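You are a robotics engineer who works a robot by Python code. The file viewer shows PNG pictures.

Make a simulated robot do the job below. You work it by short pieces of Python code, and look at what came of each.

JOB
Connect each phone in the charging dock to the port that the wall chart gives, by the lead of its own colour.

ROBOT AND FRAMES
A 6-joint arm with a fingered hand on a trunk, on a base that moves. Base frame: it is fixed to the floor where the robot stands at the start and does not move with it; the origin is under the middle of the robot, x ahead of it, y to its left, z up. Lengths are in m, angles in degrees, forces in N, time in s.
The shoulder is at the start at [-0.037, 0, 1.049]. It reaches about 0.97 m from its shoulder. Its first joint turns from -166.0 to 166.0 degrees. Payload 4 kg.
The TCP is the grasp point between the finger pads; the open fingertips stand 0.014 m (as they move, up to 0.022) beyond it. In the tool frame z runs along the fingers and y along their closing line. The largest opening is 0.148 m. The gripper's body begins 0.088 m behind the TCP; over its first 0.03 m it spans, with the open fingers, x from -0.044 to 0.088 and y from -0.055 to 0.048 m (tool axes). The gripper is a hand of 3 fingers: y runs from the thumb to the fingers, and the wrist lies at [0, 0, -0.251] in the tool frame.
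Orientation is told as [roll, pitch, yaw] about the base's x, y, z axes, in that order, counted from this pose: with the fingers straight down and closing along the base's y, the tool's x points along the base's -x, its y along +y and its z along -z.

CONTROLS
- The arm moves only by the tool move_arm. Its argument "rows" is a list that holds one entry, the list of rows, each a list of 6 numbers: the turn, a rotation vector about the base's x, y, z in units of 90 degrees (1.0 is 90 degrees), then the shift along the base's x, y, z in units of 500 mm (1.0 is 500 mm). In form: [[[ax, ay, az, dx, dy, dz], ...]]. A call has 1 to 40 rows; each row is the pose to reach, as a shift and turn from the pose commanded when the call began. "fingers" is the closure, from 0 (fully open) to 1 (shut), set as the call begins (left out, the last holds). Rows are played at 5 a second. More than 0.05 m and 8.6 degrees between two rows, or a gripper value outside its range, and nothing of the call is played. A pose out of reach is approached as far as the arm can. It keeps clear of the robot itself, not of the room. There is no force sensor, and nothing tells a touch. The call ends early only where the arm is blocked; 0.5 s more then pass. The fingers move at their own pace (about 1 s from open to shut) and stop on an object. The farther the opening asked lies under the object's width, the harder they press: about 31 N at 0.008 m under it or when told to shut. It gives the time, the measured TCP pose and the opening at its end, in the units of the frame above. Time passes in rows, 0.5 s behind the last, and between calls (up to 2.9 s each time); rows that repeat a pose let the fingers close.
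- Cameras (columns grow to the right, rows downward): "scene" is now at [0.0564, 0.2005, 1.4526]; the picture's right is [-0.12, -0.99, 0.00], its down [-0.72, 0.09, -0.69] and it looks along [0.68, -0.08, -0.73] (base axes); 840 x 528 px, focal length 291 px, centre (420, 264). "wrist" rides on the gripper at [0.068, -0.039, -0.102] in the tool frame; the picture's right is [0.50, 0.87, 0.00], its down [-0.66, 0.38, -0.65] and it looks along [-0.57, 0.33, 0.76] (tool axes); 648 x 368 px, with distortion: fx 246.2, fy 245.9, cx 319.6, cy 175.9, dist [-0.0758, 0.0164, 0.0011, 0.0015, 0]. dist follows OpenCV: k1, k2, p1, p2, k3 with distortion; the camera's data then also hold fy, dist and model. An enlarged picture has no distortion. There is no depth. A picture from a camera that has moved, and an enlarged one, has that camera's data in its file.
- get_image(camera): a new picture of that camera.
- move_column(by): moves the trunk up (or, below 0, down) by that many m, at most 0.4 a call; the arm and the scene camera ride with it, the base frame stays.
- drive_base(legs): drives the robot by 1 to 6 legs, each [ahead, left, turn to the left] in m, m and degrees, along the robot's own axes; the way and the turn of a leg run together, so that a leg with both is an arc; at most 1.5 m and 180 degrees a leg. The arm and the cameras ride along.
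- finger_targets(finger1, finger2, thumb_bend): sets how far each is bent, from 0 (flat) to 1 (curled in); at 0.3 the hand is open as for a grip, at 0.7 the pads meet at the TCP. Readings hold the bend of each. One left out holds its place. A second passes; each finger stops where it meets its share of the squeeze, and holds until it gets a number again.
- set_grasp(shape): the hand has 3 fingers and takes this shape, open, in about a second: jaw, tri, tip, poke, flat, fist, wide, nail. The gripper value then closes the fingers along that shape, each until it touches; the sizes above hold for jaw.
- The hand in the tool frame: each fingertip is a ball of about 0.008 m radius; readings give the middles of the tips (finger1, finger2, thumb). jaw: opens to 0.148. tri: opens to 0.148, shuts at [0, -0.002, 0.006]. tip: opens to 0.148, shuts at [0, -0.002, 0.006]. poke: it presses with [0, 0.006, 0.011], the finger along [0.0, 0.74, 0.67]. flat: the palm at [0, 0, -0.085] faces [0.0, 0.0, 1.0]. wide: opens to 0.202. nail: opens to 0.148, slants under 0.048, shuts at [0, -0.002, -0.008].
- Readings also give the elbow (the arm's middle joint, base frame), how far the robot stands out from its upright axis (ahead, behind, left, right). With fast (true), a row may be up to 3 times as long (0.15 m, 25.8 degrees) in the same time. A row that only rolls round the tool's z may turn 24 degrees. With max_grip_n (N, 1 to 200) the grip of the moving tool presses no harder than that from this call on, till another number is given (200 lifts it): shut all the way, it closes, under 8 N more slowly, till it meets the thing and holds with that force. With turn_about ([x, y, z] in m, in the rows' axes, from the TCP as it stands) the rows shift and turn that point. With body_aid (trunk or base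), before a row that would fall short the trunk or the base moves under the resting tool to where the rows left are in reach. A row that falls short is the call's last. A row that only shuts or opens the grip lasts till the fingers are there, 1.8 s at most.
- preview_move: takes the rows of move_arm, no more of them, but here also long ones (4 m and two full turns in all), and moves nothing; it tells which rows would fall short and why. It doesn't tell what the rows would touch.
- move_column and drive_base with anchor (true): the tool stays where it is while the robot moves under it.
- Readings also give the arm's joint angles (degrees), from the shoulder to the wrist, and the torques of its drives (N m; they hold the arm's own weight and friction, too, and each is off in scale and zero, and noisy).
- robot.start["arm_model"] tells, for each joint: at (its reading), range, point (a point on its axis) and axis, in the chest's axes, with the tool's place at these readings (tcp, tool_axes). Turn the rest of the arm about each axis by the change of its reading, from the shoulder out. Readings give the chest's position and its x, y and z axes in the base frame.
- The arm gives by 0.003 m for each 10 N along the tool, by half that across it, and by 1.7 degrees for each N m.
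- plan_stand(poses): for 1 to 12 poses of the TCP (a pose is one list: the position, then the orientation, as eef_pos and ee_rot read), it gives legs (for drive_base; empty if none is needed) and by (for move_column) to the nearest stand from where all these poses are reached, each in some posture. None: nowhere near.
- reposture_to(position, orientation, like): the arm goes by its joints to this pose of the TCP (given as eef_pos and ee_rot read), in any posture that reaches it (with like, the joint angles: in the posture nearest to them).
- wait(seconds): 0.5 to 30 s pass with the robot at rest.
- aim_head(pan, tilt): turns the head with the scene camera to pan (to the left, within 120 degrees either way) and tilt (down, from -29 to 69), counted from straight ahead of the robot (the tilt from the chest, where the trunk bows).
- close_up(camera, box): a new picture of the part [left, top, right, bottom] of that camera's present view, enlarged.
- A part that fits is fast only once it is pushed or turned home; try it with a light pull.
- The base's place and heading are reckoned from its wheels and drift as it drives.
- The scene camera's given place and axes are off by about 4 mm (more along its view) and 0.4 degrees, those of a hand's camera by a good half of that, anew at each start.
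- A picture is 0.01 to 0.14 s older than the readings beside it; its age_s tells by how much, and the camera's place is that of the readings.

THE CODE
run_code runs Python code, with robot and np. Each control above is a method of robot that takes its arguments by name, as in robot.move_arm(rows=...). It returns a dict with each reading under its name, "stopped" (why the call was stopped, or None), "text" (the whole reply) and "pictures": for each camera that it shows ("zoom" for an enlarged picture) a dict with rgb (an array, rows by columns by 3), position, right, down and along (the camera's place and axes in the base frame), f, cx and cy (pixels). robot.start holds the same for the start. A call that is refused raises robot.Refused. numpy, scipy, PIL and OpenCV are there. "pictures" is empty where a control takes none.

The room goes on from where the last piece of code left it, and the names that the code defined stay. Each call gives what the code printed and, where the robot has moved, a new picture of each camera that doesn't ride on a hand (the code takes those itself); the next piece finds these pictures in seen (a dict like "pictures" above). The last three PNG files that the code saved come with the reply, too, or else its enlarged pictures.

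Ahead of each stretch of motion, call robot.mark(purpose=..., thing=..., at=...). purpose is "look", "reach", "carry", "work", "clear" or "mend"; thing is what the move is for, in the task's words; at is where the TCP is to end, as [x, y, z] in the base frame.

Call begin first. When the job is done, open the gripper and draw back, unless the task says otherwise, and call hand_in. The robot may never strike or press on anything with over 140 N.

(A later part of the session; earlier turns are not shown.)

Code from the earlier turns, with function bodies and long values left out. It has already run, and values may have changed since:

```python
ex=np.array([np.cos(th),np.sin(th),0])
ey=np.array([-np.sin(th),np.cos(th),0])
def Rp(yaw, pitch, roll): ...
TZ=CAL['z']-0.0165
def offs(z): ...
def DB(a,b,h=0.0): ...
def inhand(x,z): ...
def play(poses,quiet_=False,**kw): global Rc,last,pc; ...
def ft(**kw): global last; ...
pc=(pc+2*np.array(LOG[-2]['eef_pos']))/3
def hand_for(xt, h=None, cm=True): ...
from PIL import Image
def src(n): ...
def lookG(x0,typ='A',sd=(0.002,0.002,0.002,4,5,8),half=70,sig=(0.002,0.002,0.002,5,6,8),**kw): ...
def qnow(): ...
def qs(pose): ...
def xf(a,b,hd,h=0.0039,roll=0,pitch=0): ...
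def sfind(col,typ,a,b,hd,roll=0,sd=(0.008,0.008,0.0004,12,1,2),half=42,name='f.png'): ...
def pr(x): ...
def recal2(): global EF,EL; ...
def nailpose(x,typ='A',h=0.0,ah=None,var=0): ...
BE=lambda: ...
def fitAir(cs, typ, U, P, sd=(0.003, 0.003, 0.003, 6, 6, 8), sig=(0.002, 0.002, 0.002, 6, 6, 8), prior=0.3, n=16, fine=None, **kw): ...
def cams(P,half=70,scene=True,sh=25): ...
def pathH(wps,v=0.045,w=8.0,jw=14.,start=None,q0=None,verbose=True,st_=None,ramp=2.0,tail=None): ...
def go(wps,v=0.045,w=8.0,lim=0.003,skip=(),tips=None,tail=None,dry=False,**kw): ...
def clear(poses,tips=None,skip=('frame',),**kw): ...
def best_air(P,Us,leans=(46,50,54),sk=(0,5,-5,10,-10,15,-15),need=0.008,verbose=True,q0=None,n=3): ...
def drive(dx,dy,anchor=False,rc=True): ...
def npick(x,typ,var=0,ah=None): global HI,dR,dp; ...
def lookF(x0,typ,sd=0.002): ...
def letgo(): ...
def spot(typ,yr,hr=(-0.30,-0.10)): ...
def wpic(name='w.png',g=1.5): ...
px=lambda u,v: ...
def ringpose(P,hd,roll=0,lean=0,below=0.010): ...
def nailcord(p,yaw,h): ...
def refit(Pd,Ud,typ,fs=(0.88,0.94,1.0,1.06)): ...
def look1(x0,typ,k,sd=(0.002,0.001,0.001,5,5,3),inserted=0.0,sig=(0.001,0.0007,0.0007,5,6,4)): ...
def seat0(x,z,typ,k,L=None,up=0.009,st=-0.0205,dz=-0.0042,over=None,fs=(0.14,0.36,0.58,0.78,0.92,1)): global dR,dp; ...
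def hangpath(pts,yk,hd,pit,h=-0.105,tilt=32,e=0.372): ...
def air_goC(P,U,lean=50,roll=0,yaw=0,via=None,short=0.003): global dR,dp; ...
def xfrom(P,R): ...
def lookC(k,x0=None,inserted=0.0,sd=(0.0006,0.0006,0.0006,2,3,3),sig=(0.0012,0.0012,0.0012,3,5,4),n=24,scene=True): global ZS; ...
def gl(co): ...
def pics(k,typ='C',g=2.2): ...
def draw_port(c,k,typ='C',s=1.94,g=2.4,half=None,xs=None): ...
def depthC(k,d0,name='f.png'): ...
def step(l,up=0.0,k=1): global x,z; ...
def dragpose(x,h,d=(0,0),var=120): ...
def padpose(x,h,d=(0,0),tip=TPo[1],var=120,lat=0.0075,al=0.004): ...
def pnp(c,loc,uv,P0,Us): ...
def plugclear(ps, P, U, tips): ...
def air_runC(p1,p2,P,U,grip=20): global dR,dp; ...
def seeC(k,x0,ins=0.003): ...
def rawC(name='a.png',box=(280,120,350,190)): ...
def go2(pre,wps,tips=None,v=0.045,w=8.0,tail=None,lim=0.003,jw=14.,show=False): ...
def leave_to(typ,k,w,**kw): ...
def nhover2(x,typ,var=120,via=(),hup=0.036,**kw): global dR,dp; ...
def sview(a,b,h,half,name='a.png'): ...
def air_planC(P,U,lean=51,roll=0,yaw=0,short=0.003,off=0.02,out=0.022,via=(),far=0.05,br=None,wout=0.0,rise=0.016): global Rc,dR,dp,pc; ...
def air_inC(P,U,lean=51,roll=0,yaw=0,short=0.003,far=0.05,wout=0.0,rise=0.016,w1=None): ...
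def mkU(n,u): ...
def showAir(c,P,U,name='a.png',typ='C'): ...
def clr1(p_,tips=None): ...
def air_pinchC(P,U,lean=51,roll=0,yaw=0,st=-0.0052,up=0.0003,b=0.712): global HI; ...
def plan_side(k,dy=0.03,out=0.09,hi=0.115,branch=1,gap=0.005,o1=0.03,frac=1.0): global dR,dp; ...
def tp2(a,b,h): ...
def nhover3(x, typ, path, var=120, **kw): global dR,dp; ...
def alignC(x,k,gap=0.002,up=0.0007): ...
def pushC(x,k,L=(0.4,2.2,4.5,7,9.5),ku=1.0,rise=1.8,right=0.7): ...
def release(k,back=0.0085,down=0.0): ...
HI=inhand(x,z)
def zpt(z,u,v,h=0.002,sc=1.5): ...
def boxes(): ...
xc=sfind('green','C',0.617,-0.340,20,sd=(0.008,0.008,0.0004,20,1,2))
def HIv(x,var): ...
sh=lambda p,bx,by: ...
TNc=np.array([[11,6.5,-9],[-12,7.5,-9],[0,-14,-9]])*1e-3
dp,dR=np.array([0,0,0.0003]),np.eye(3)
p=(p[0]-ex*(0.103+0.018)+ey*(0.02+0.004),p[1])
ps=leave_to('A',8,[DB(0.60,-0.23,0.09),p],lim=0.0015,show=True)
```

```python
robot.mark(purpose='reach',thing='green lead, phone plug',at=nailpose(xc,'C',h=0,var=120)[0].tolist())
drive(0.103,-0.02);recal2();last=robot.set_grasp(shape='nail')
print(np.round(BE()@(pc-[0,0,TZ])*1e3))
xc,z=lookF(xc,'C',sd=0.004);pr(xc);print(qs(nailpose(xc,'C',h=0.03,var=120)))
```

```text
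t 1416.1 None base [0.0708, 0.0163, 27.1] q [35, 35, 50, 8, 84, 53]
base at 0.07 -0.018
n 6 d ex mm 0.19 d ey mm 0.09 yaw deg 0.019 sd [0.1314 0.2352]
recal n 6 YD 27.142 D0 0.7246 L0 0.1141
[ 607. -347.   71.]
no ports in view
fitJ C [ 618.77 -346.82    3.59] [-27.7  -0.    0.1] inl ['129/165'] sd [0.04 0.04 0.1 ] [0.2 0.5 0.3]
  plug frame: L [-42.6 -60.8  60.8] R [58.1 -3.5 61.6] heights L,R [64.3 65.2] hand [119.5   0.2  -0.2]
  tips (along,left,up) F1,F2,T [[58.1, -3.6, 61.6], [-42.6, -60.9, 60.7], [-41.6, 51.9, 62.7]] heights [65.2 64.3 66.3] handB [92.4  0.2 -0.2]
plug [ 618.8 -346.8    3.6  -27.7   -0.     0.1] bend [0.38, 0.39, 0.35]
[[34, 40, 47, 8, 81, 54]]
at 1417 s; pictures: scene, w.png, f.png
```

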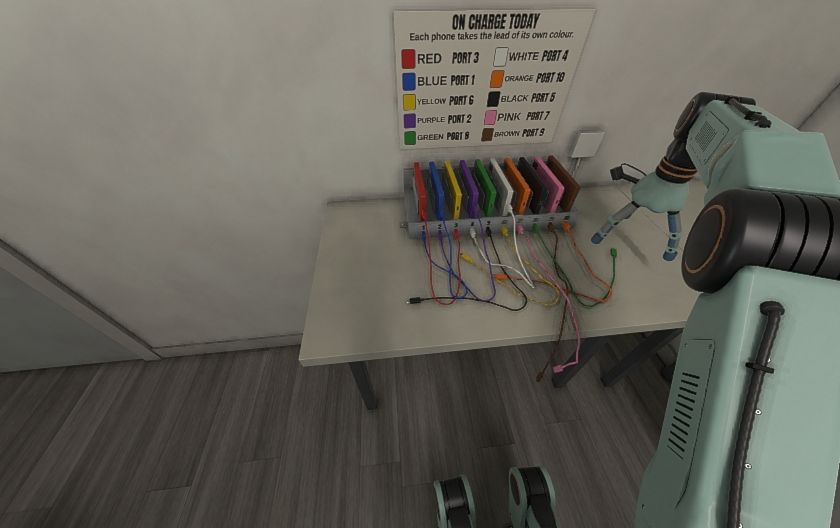

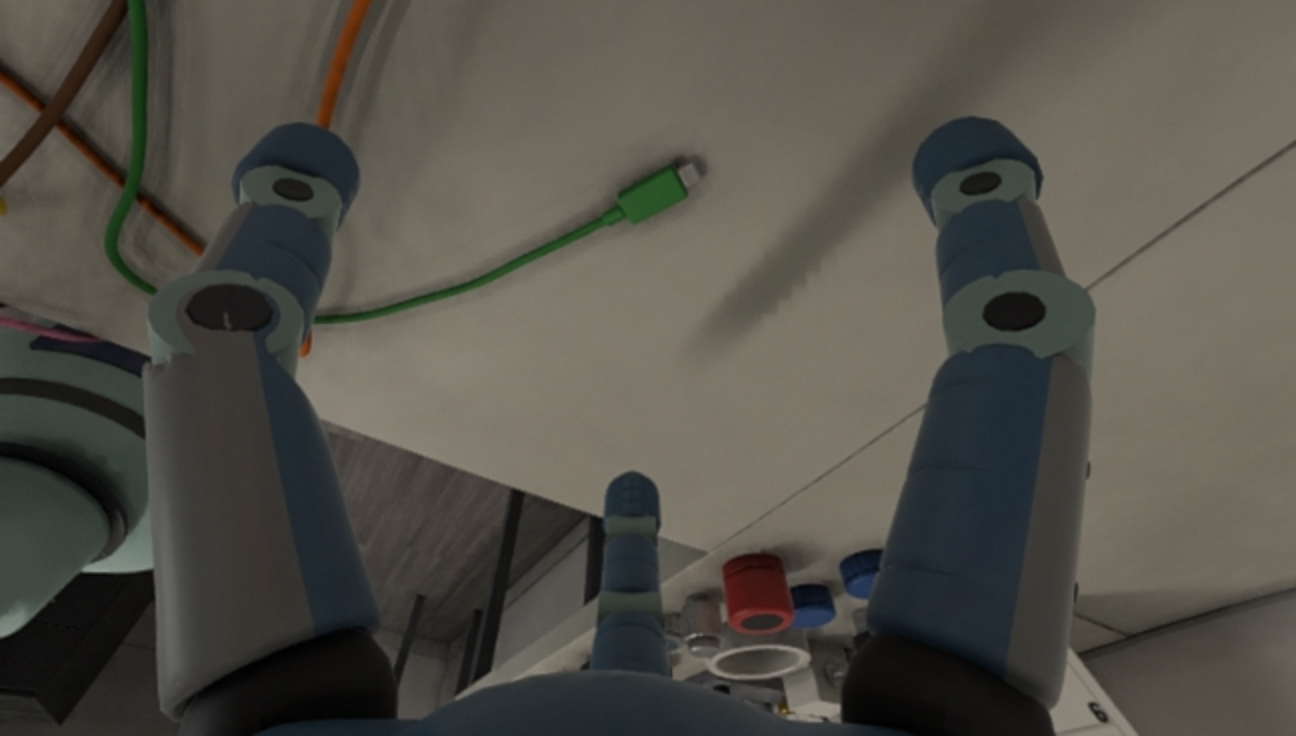

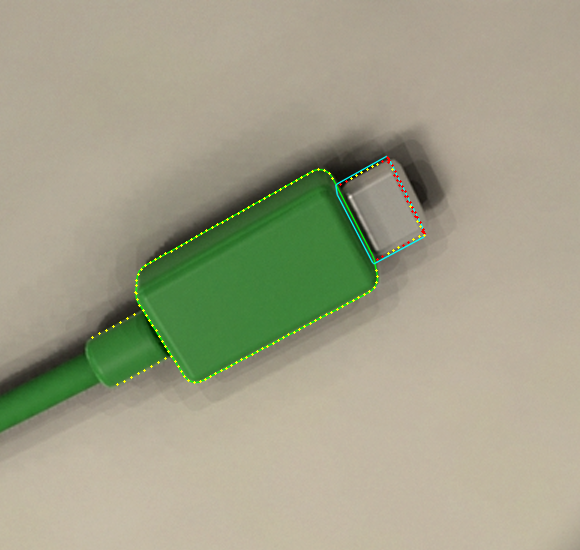

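```python
x,z=nhover3(xc,'C',[(0.609,-0.348,0.068),(0.613,-0.349,0.062),(0.617,-0.350,0.055),(0.621,-0.3505,0.047),(0.625,-0.351,0.039)]);print(dp*1e3)
dp[2]=min(dp[2],-0.0002)
x,z=npick(x,'C',var=120);pit=x[4];print(HI[0]*1e3,pit)
```

```text
t 1419.5 tips [[18.9, 10.6, -7.7], [-18.8, 10.9, -7.6], [0.0, -26.8, -7.2]] q [33, 40, 49, 8, 80, 54] tq [3.84, -26.53, -7.2, 0.19, -0.05, 0.06] err [ 0.7 -0.   1. ]
no ports in view
fitJ C [ 618.  -349.     3.5] [-27.7   0.5   0.3] inl ['128/155'] sd [0.05 0.06 0.09] [0.3 0.4 0.3]
  plug frame: L [ -2.3 -16.3  23.2] R [30.2  2.8 23.1] heights L,R [26.6 26.9] hand [119.5   0.1  -0.2]
  tips (along,left,up) F1,F2,T [[30.2, 2.6, 23.1], [-2.3, -16.5, 23.1], [-4.8, 25.6, 22.9]] heights [26.9 26.6 26.3] handB [92.3  0.1 -0.2]
plug [ 618.  -349.     3.5  -27.7    0.5    0.3] bend [0.68, 0.68, 0.51]
[-0.2288 -0.1037  0.19  ]
t 1420.6 tips [[16.6, 9.8, -8.4], [-16.8, 9.7, -7.4], [-0.6, -20.5, -7.6]] q [33, 41, 51, 8, 77, 54] tq [3.42, -26.23, -7.44, 0.1, -0.03, 0.15] err [-0.1  0.7  0.5]
t 1421.9 tips [[12.7, 6.5, -9.4], [-12.4, 8.1, -9.1], [-0.2, -14.5, -9.1]] q [33, 41, 50, 8, 78, 54] tq [3.29, -25.45, -7.19, 0.32, 0.18, 0.08] err [-0.3  0.6  0.8]
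t 1423.0 tips [[12.3, 6.8, -7.8], [-12.9, 8.0, -9.3], [-0.2, -14.5, -9.1]] q [34, 41, 47, 8, 81, 54] tq [3.87, -25.65, -8.11, 0.16, 0.1, 0.15] err [1.1 0.5 1.5]
no ports in view
fitJ C [ 616.8  -346.88   23.65] [-28.3  -7.9   1.9] inl ['56/58'] sd [0.2  0.26 0.36] [0.6 0.9 1.5]
  plug frame: L [  1.7 -12.9   6.7] R [22.8  1.   7.6] heights L,R [29.6 28. ] hand [119.5   0.3   0.2]
  tips (along,left,up) F1,F2,T [[22.8, 0.7, 7.6], [1.7, -13.1, 6.2], [1.2, 12.7, 6.0]] heights [28.  29.6 29.5] handB [92.4  0.3  0.2]
plug [ 616.8 -346.9   23.6  -28.3   -7.9    1.9] bend [0.72, 0.72, 0.59]
[-8.3978 -4.5871 -3.3167] -7.9291132897806875
at 1423 s; pictures: scene, w.png, f.png
```

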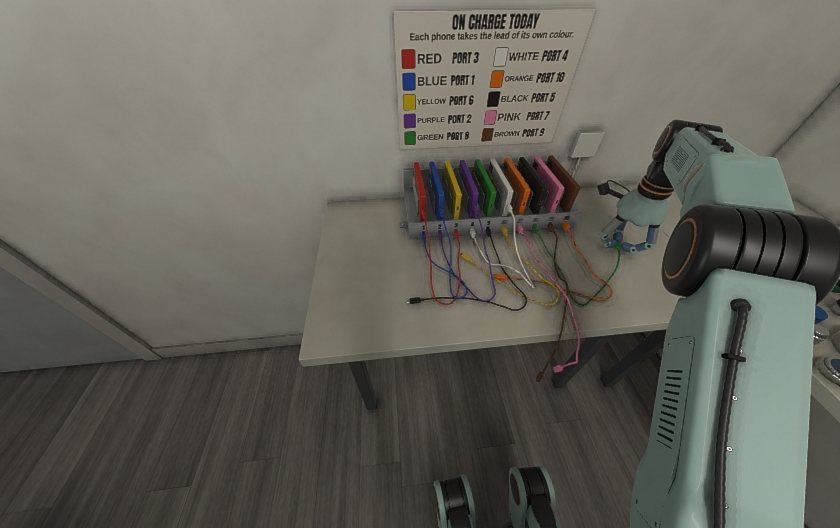

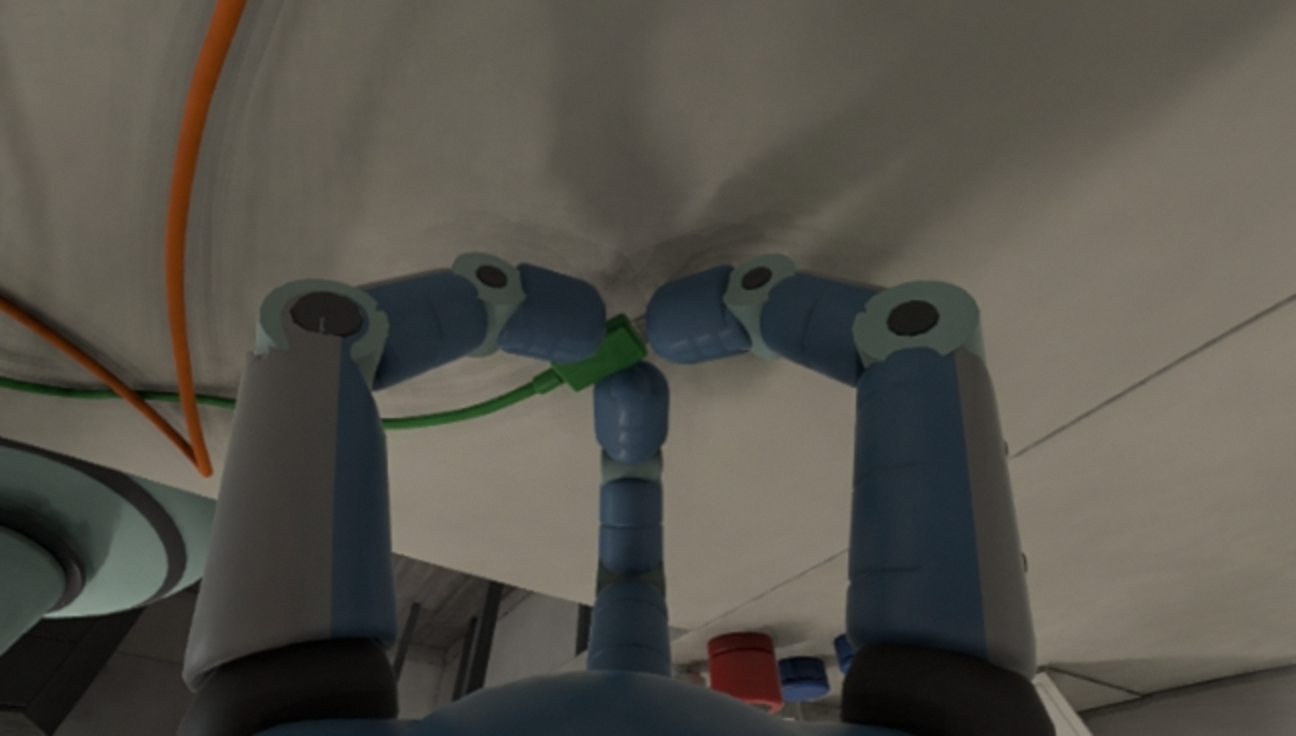

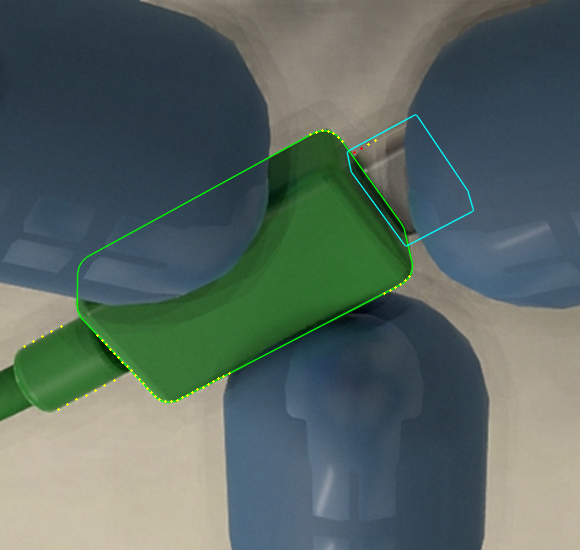

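```python
w=[hand_for(xf(a,b,hd,h,0,pit)) for a,b,hd,h in[(0.575,-0.378,-48,0.03),(0.51,-0.398,-72,0.034),(0.44,-0.395,-95,0.04),(0.385,-0.368,-112,0.045)]]
ps=go(w,v=0.032,w=7.5,dry=True,tips=np.array(last['fingertips']),lim=0.004)
robot.mark(purpose='carry',thing='green lead, phone plug (hang it over the edge to grip it by its faces)',at=w[-1][0].tolist());play(ps)
W=robot.get_image(camera='wrist')['pictures']['wrist'];Image.fromarray(W['rgb']).resize((1296,736),Image.BICUBIC).save('w.png')
z=sview(0.50,-0.25,0.0,130)
```

```text
rows 14 way [[34, 41, 48, 7, 80, 54], [38, 37, 55, 7, 78, 69], [44, 30, 68, 8, 73, 86], [50, 22, 83, 10, 67, 102], [53, 14, 97, 11, 63, 114]] J2min 14 J3 48 97 |J5|min 63
clearance all > 12 mm
t 1426.2 tips [[12.5, 6.7, -8.5], [-13.4, 7.3, -9.2], [-0.2, -14.5, -9.1]] q [53, 13, 97, 11, 63, 114] tq [3.87, -16.55, -7.44, -0.05, 0.1, 0.05] err [-0.7 -1.8  1.3]
at 1426 s; pictures: scene, w.png, a.png
```

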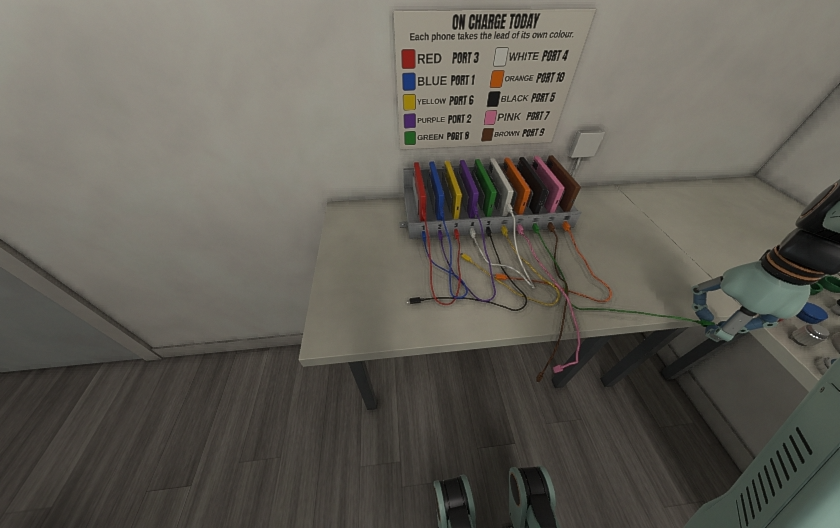

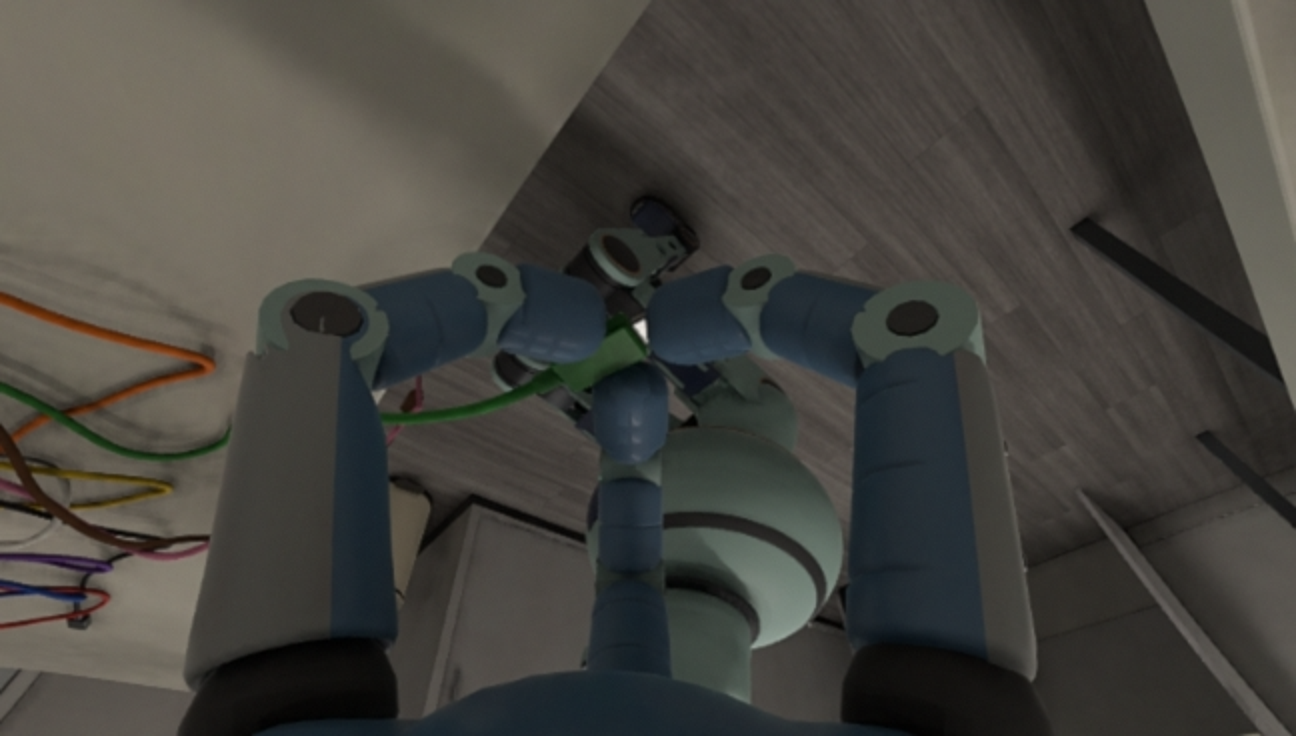

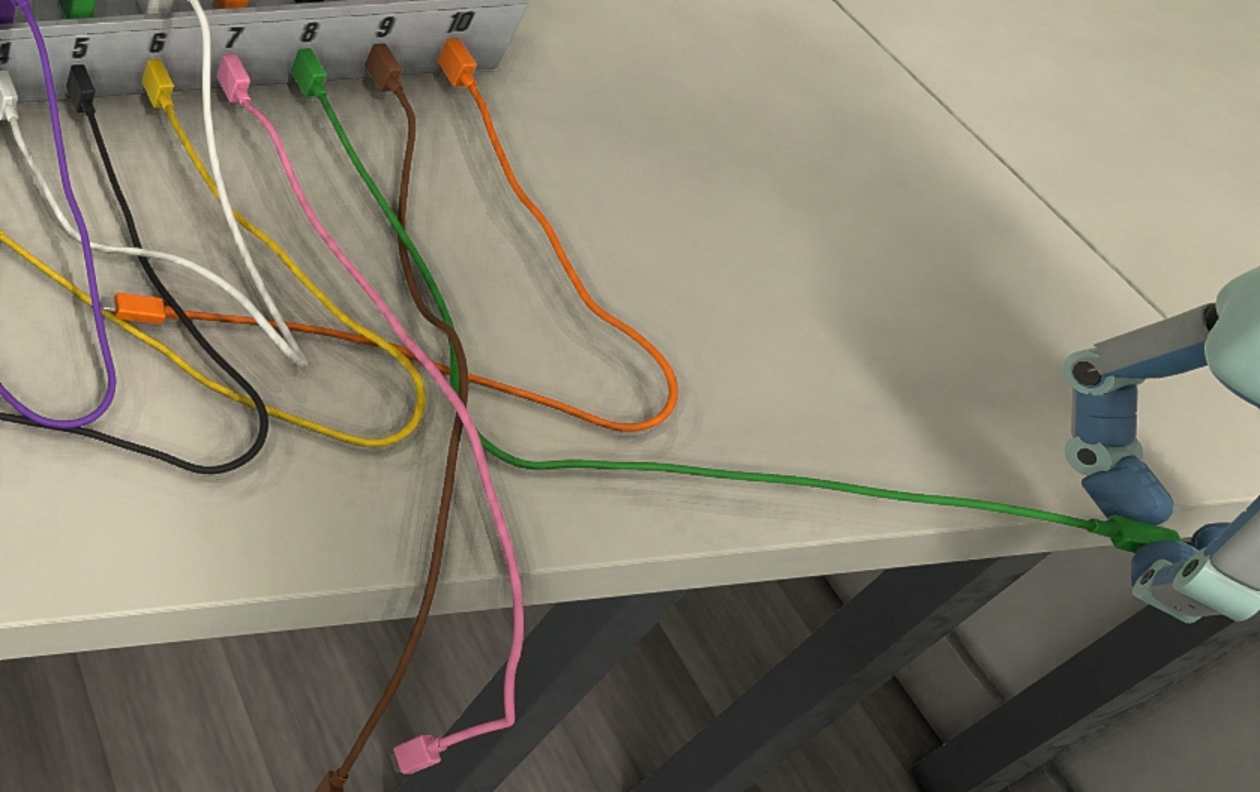

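```python
robot.mark(purpose='carry',thing='green lead, phone plug (stand for the edge and phone 5)',at=pc.tolist())
drive(-0.10,0.142,anchor=True);recal2()
x,z=lookG(xf(0.385,-0.368,-112,0.045,0,pit),'C',sd=(0.004,0.004,0.004,4,5,4));pr(x);dp,dR=offs(z);print(inhand(x,z)[0]*1e3,HI[0]*1e3,dp*1e3)
w=[hand_for(xf(a,b,hd,h,0,pit+t)) for a,b,hd,h,t in[(0.335,-0.350,-122,0.01,-8),(0.34,-0.335,-127,-0.06,-22),(0.368,-0.322,-128,-0.112,-32)]]
ps=go(w,v=0.03,w=7,dry=True,tips=np.array(last['fingertips']),lim=0.006)
for p_,R_ in ps: print(np.round(BE()@(p_+R_@HI[0]-[0,0,TZ])*1e3),clr1((p_,R_),np.array(last['fingertips'])))
```

```text
t 1430.1 None base [-0.0863, 0.0982, 27.5] q [54, 45, 43, 10, 86, 118]
base at -0.032 0.127
n 6 d ex mm 0.21 d ey mm 3.71 yaw deg 0.201 sd [0.3721 0.2591]
recal n 6 YD 27.343 D0 0.7244 L0 0.1153
no ports in view
fitJ C [ 383.09 -369.26   44.35] [-111.4   -7.    -1.5] inl ['50/51'] sd [0.38 0.22 0.47] [0.8 1.1 1.7]
  plug frame: L [  0.9 -13.    6. ] R [21.9  0.8  7.6] heights L,R [50.6 49.1] hand [36.1 -1.4  0.8]
  tips (along,left,up) F1,F2,T [[21.9, 1.0, 7.5], [0.9, -12.8, 6.4], [1.5, 12.6, 5.6]] heights [49.1 50.6 49.7] handB [ 8.8 -1.4  0.8]
plug [ 383.1 -369.3   44.3 -111.4   -7.    -1.5] bend [0.72, 0.72, 0.59]
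[-8.3318 -4.7925 -3.3565] [-8.3978 -4.5871 -3.3167] [ 0.4616 -1.1639  1.1138]
rows 9 way [[54, 45, 42, 10, 86, 117], [59, 39, 62, 19, 78, 118], [61, 46, 65, 32, 77, 113], [60, 54, 61, 41, 79, 110]] J2min 39 J3 42 65 |J5|min 77
clearance all > 12 mm
[ 376. -368.   43.] (30, '')
[ 358. -361.   35.] (30, '')
[ 337. -352.   18.] (30, '')
[ 335. -349.   -8.] (30, '')
[ 337. -343.  -36.] (27.3, 'Tp')
[ 341. -335.  -63.] (25.8, 'Tp')
[ 352. -329.  -88.] (21.1, 'Tp')
[ 364. -325. -105.] (23.4, 'Tp')
[ 368. -323. -111.] (24.2, 'Tp')
at 1430 s; pictures: scene, w.png, f.png
```

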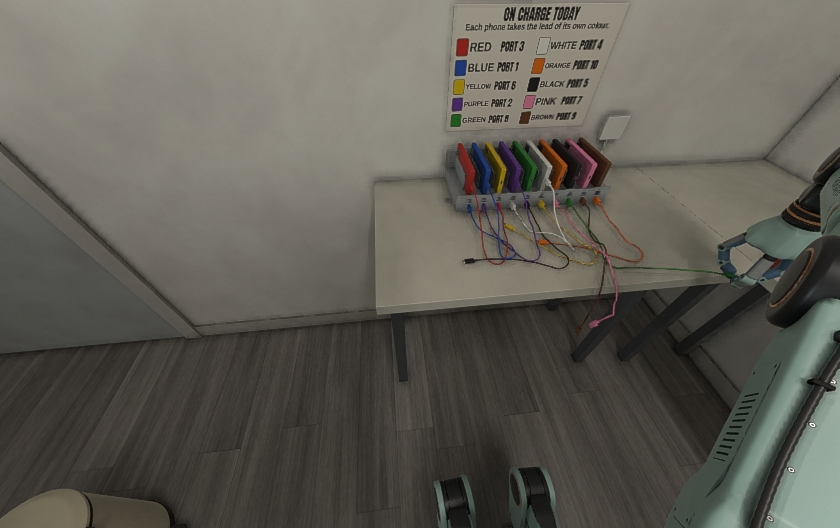

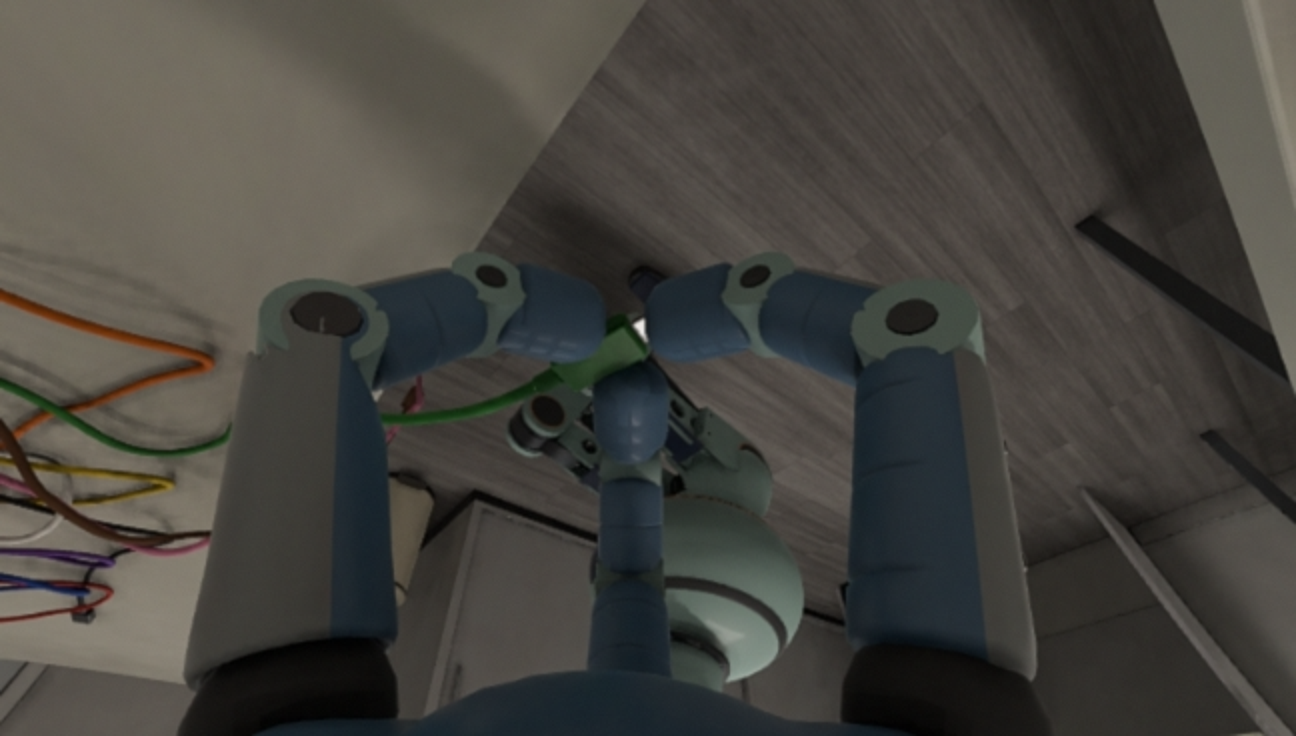

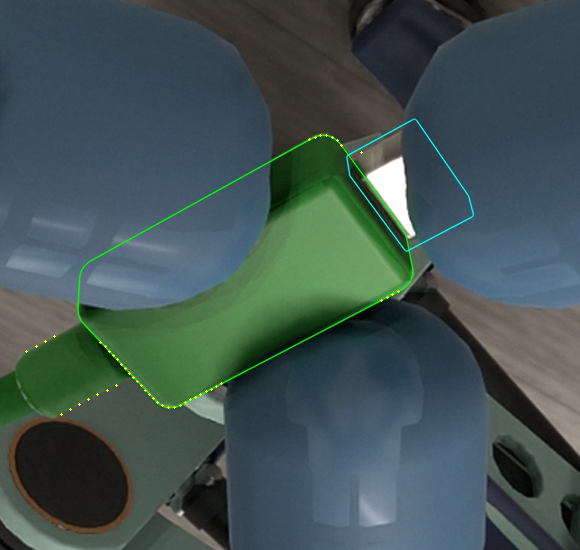

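```python
w=[hand_for(xf(a,b,hd,h,0,pit+t)) for a,b,hd,h,t in[(0.338,-0.348,-122,0.01,-8),(0.342,-0.332,-127,-0.053,-22),(0.366,-0.315,-128,-0.098,-32)]]
ps=go(w,v=0.03,w=7,dry=True,tips=np.array(last['fingertips']),lim=0.006)
robot.mark(purpose='carry',thing='green lead, phone plug (hang it over the edge to grip it by its faces)',at=w[-1][0].tolist());play(ps)
W=robot.get_image(camera='wrist')['pictures']['wrist'];Image.fromarray(W['rgb']).resize((1296,736),Image.BICUBIC).save('w.png')
z=sview(0.47,-0.23,-0.02,110)
```

```text
rows 9 way [[54, 45, 42, 10, 86, 117], [58, 39, 62, 19, 78, 118], [61, 45, 65, 32, 77, 113], [60, 52, 64, 41, 78, 110]] J2min 39 J3 42 66 |J5|min 77
clearance all > 12 mm
t 1432.4 tips [[11.9, 6.4, -7.5], [-13.7, 6.9, -8.8], [-0.4, -15.0, -8.8]] q [60, 52, 64, 41, 79, 110] tq [6.1, -25.03, -6.88, 0.72, 0.31, 0.06] err [-0.9  1.  -1.6]
at 1432 s; pictures: scene, w.png, a.png
```

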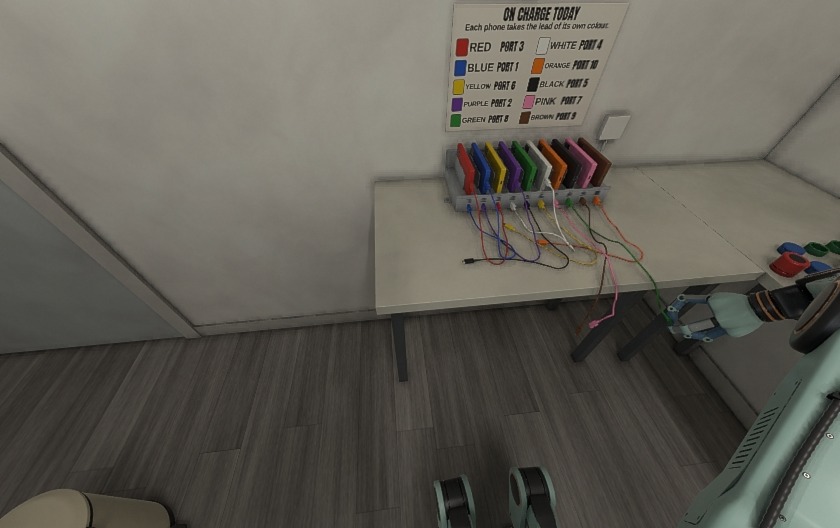

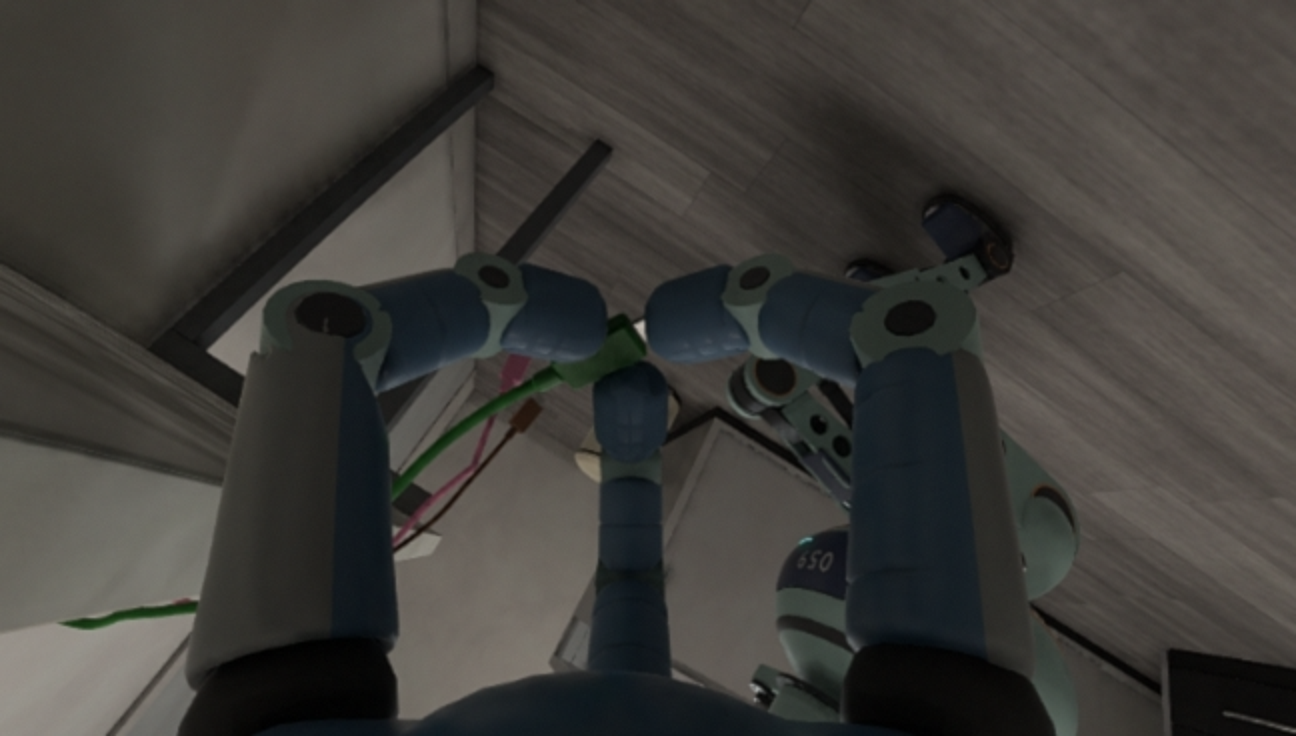

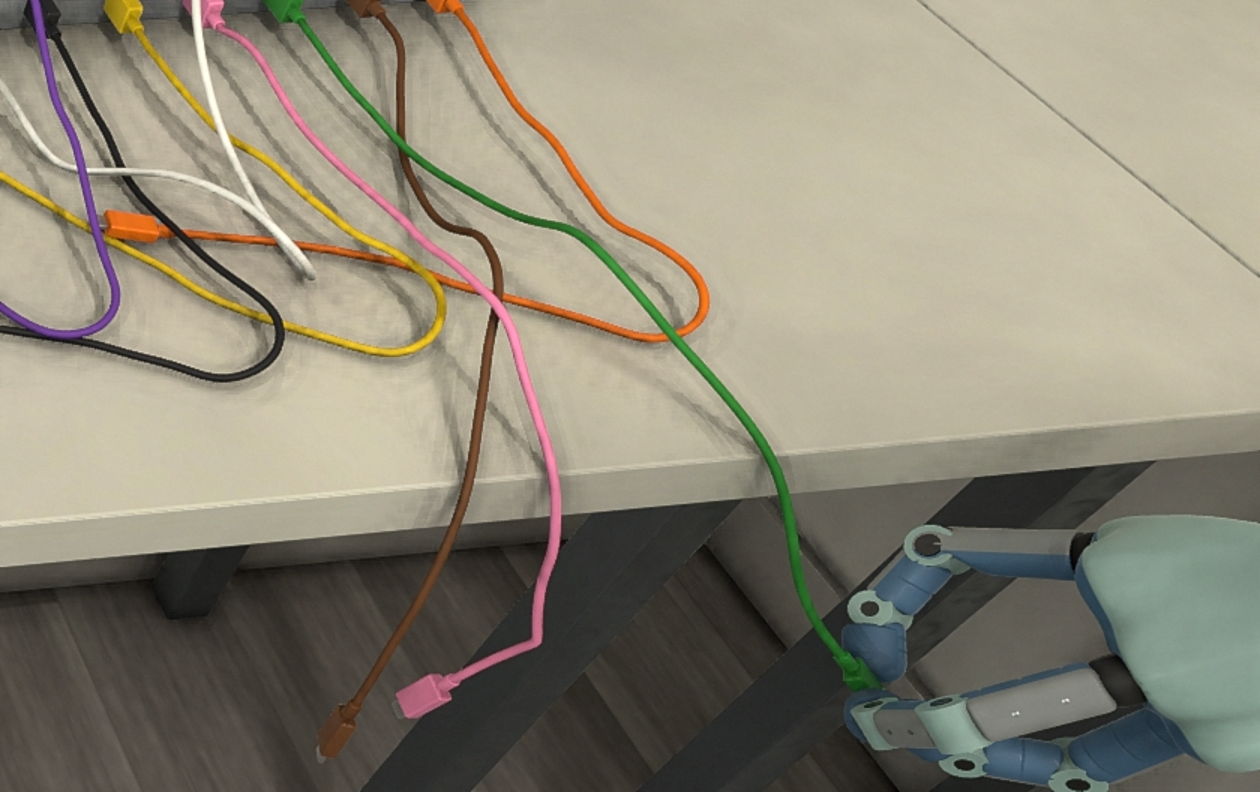

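```python
robot.mark(purpose='clear',thing='green lead, phone plug (let it hang)',at=pc.tolist())
letgo()
z=sview(0.42,-0.24,-0.07,70)
W=robot.get_image(camera='wrist')['pictures']['wrist'];Image.fromarray(np.clip(W['rgb']*1.6,0,255).astype(np.uint8)).resize((1296,736),Image.BICUBIC).save('w.png')
```

```text
t 1433.9 tips [[27.9, 16.5, -7.1], [-27.7, 16.3, -7.2], [0.6, -32.9, -7.1]] q [60, 52, 64, 41, 79, 110] tq [6.08, -25.73, -6.73, 0.6, 0.3, 0.06] err [-0.8  0.6 -1.8]
at 1435 s; pictures: scene, a.png, w.png
```

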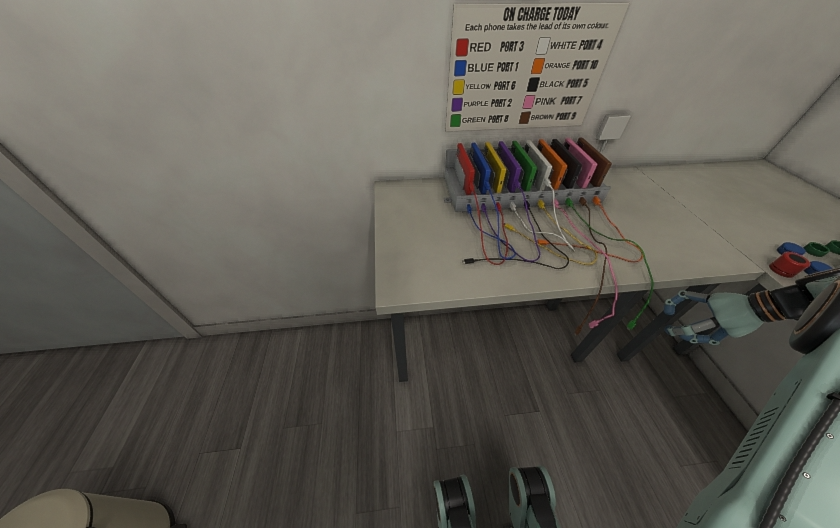

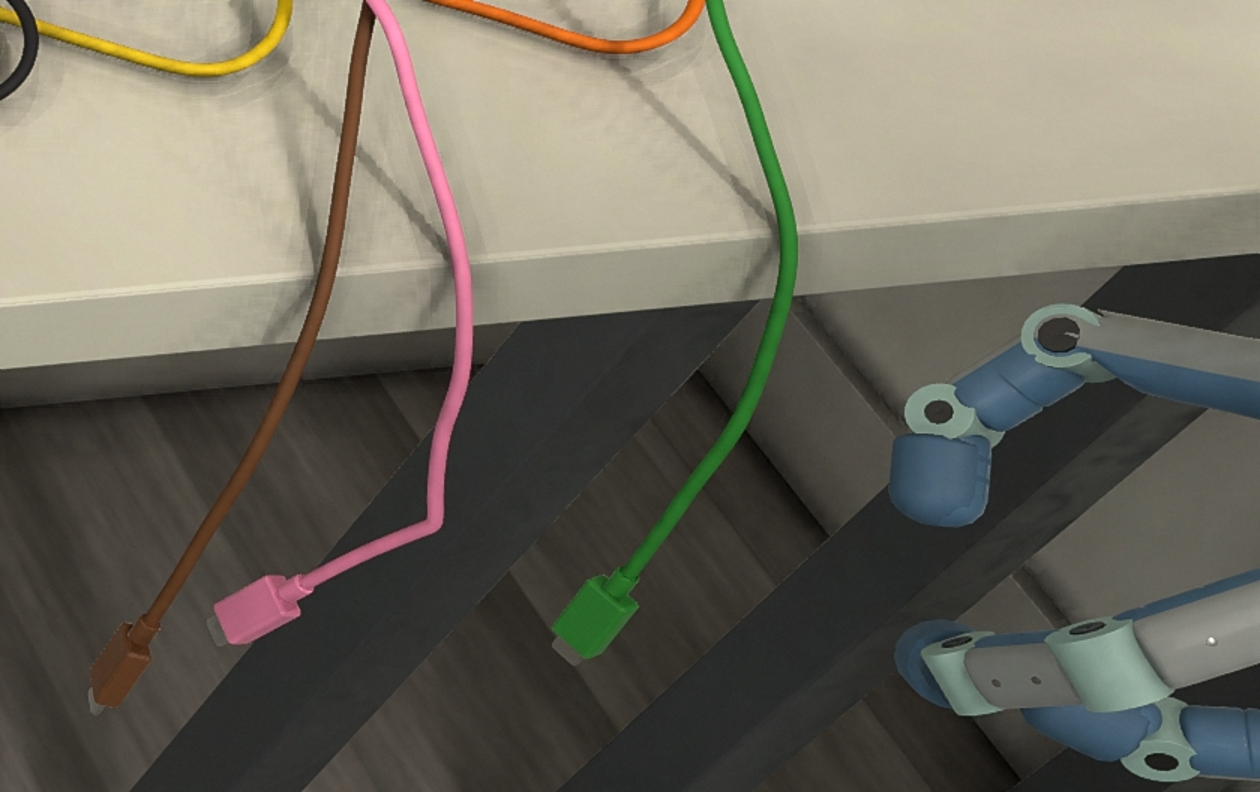

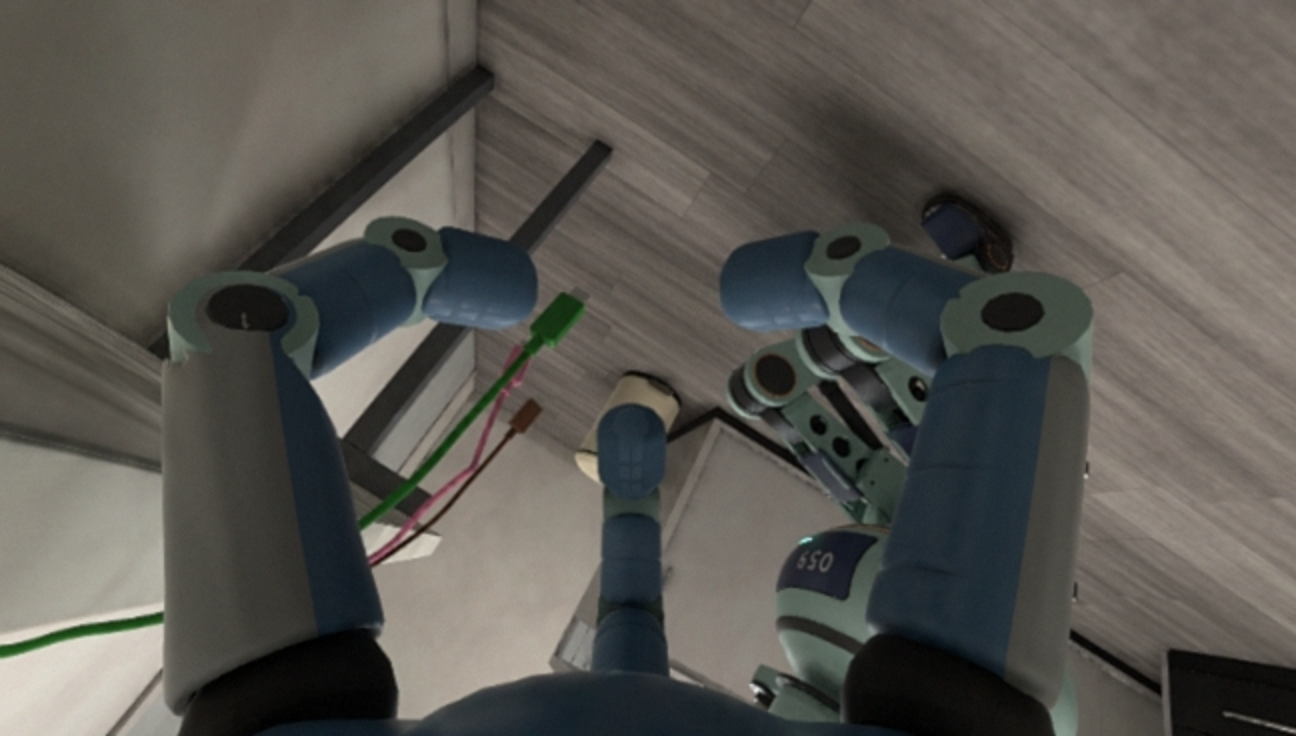

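```python
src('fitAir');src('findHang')
Pd,Ud=spot('C',(-0.30,-0.22),hr=(-0.16,-0.08))
Pd,Ud=refit(Pd,Ud,'C')
cs=cams(Pd,scene=True);Pd,Ud=fitAir(cs,'C',Ud,Pd)
o=best_air(Pd,[Ud,Ud@np.diag([1,-1,-1])])
```

```text
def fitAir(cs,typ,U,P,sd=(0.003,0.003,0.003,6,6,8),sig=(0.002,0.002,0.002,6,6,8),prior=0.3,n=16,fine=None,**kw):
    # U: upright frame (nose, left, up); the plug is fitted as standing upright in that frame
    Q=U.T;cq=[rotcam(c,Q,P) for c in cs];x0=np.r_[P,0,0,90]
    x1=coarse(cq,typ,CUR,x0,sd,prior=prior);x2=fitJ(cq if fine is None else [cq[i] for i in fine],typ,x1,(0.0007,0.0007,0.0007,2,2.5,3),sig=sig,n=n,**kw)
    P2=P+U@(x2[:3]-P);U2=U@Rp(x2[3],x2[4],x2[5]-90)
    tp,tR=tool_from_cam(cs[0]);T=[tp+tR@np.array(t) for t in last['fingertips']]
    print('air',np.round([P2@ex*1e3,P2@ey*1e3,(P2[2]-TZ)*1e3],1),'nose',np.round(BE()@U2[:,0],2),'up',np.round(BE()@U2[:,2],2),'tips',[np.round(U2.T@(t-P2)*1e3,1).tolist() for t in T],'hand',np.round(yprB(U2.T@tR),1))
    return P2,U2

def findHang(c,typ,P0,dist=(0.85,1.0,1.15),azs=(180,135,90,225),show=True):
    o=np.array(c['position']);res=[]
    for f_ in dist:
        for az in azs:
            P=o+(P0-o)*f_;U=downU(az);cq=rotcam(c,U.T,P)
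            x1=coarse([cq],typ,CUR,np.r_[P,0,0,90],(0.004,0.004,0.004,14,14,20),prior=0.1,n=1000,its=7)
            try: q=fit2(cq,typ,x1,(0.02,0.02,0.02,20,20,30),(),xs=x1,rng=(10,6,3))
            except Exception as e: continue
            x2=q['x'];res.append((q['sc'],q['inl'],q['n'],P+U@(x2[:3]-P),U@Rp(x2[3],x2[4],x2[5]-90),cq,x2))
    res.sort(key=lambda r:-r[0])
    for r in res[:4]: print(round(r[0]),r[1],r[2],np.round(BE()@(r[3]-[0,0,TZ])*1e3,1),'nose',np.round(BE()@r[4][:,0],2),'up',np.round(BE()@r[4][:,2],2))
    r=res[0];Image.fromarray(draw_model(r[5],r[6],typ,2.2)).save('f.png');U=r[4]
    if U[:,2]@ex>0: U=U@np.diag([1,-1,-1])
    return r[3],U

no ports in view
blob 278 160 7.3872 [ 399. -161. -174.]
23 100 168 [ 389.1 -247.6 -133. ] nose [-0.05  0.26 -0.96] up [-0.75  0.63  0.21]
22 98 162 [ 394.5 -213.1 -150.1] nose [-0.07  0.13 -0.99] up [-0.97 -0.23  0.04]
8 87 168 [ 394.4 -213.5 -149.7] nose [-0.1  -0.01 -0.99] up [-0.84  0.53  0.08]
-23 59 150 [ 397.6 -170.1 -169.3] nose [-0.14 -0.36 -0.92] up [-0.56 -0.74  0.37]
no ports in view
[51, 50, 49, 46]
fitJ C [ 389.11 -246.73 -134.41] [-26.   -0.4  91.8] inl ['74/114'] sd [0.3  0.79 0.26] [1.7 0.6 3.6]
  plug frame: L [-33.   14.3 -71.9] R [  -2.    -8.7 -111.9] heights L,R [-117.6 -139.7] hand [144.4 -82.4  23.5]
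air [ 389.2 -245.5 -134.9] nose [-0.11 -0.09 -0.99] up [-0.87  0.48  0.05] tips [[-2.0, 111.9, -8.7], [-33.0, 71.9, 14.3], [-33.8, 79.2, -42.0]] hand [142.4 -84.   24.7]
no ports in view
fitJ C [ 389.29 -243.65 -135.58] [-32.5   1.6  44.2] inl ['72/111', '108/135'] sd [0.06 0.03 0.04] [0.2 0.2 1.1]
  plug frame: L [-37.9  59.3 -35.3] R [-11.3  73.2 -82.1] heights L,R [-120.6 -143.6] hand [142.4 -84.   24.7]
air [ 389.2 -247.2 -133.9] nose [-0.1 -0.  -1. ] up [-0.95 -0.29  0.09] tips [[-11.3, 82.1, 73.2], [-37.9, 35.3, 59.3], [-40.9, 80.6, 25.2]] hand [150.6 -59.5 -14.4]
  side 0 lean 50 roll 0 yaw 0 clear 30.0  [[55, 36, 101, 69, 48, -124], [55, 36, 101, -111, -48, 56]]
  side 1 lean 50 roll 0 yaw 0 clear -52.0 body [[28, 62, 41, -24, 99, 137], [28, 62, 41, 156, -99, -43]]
at 1435 s; pictures: w.png, f.png
```

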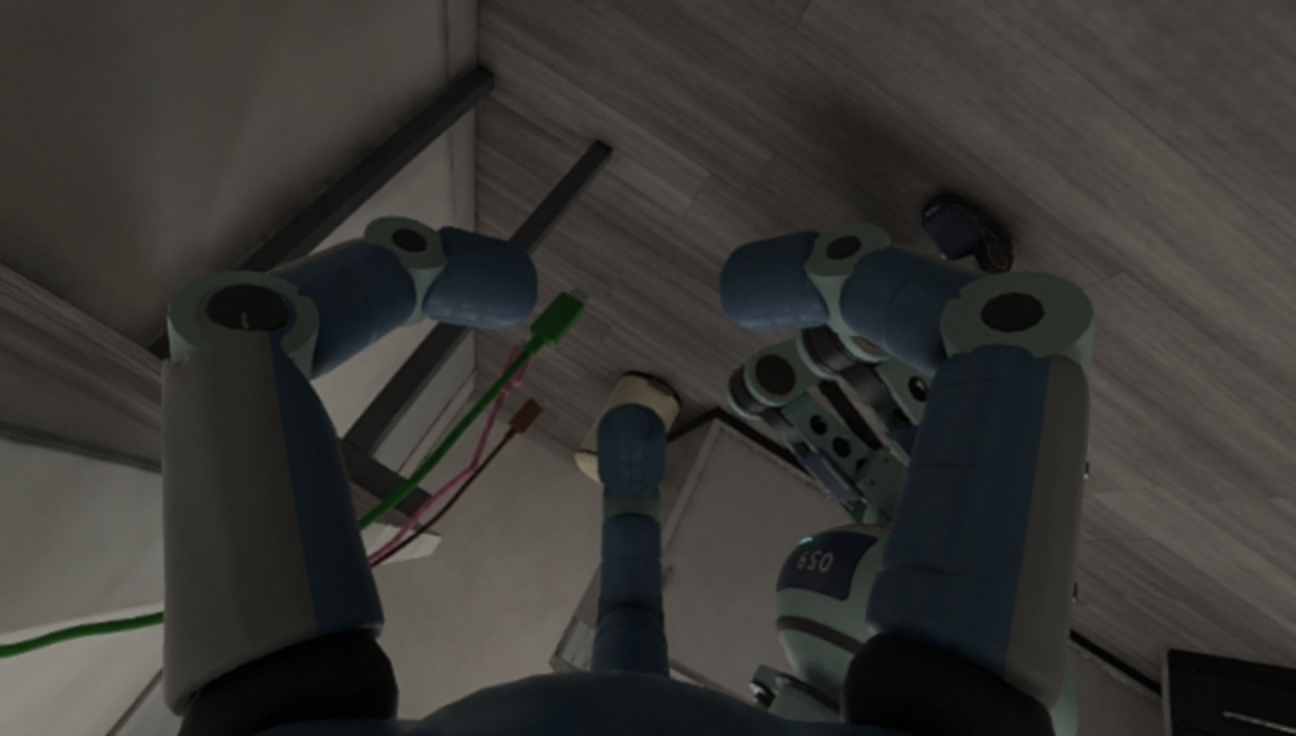

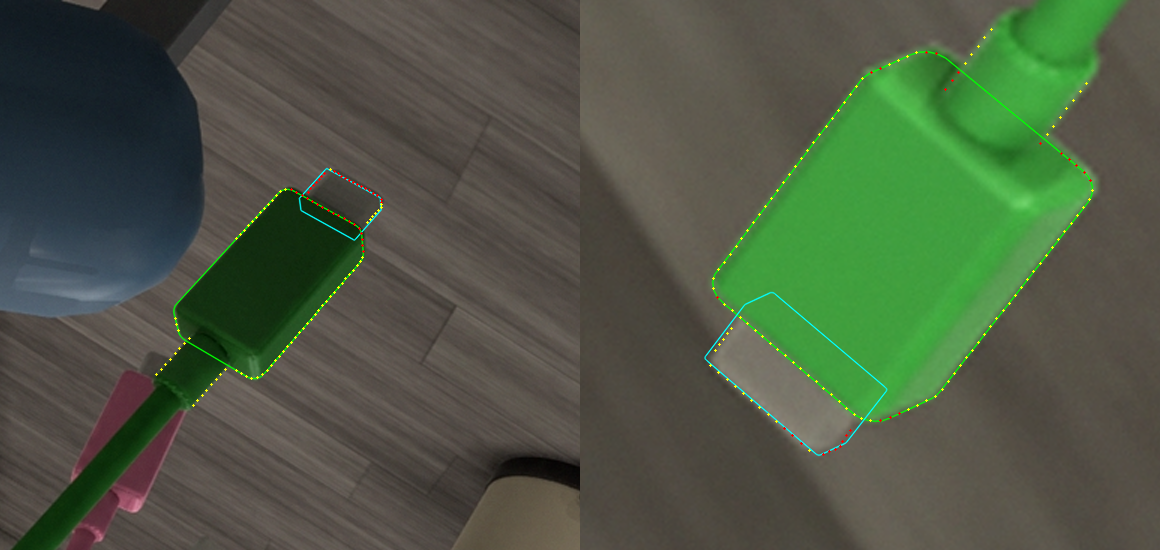

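```python
tn=np.array(last['fingertips']);PL={}
for br in(1,-1):
    try:
        p1,p2=air_planC(Pd,Ud,lean=52,off=0,out=0,br=br,short=0.003,far=0.045,rise=0.010,via=[DB(0.325,-0.30,-0.108)]);PL[br]=(p1,p2)
        clear(p1,tn,lim=0.04);print(np.round(pathH.q[::3]).tolist())
    except Exception as e: print(br,e)
```

```text
rows 29 way [[60, 52, 64, 41, 78, 110], [60, 34, 103, 65, 50, -124]] J2min 34 J3 64 103 |J5|min 50
clearance {'table': (12.0, 'Tp', 1)}
plug clearance [58, 63, 57, 48, 39, 33, 30, 31, 35, 41, 48, 56, 63, 68, 65, 57, 49, 42, 35, 29, 25, 23, 24, 28, 32, 38, 41, 42, 42]
[32, 21, 13, 8, 3] [(20, ''), (20, ''), (20, ''), (20, ''), (20, '')]
clearance {'table': (12.0, 'Tp', 1)}
[[60.0, 51.0, 64.0, 42.0, 78.0, 107.0], [61.0, 48.0, 72.0, 44.0, 75.0, 82.0], [62.0, 45.0, 79.0, 47.0, 72.0, 55.0], [63.0, 42.0, 84.0, 50.0, 68.0, 28.0], [64.0, 40.0, 89.0, 52.0, 65.0, 1.0], [64.0, 39.0, 92.0, 55.0, 62.0, -24.0], [63.0, 37.0, 96.0, 57.0, 59.0, -50.0], [62.0, 36.0, 99.0, 60.0, 56.0, -75.0], [61.0, 35.0, 101.0, 62.0, 53.0, -100.0], [60.0, 34.0, 103.0, 64.0, 50.0, -122.0]]
rows 30 way [[60, 52, 64, 41, 78, 110], [60, 34, 103, -115, -50, 56]] J2min 23 J3 64 121 |J5|min 1
clearance {'table': (-24.0, 'cam', 8)}
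-1 clearance {'table': (np.float64(-0.024), np.str_('cam'), 8)}
at 1435 s; pictures: scene
```

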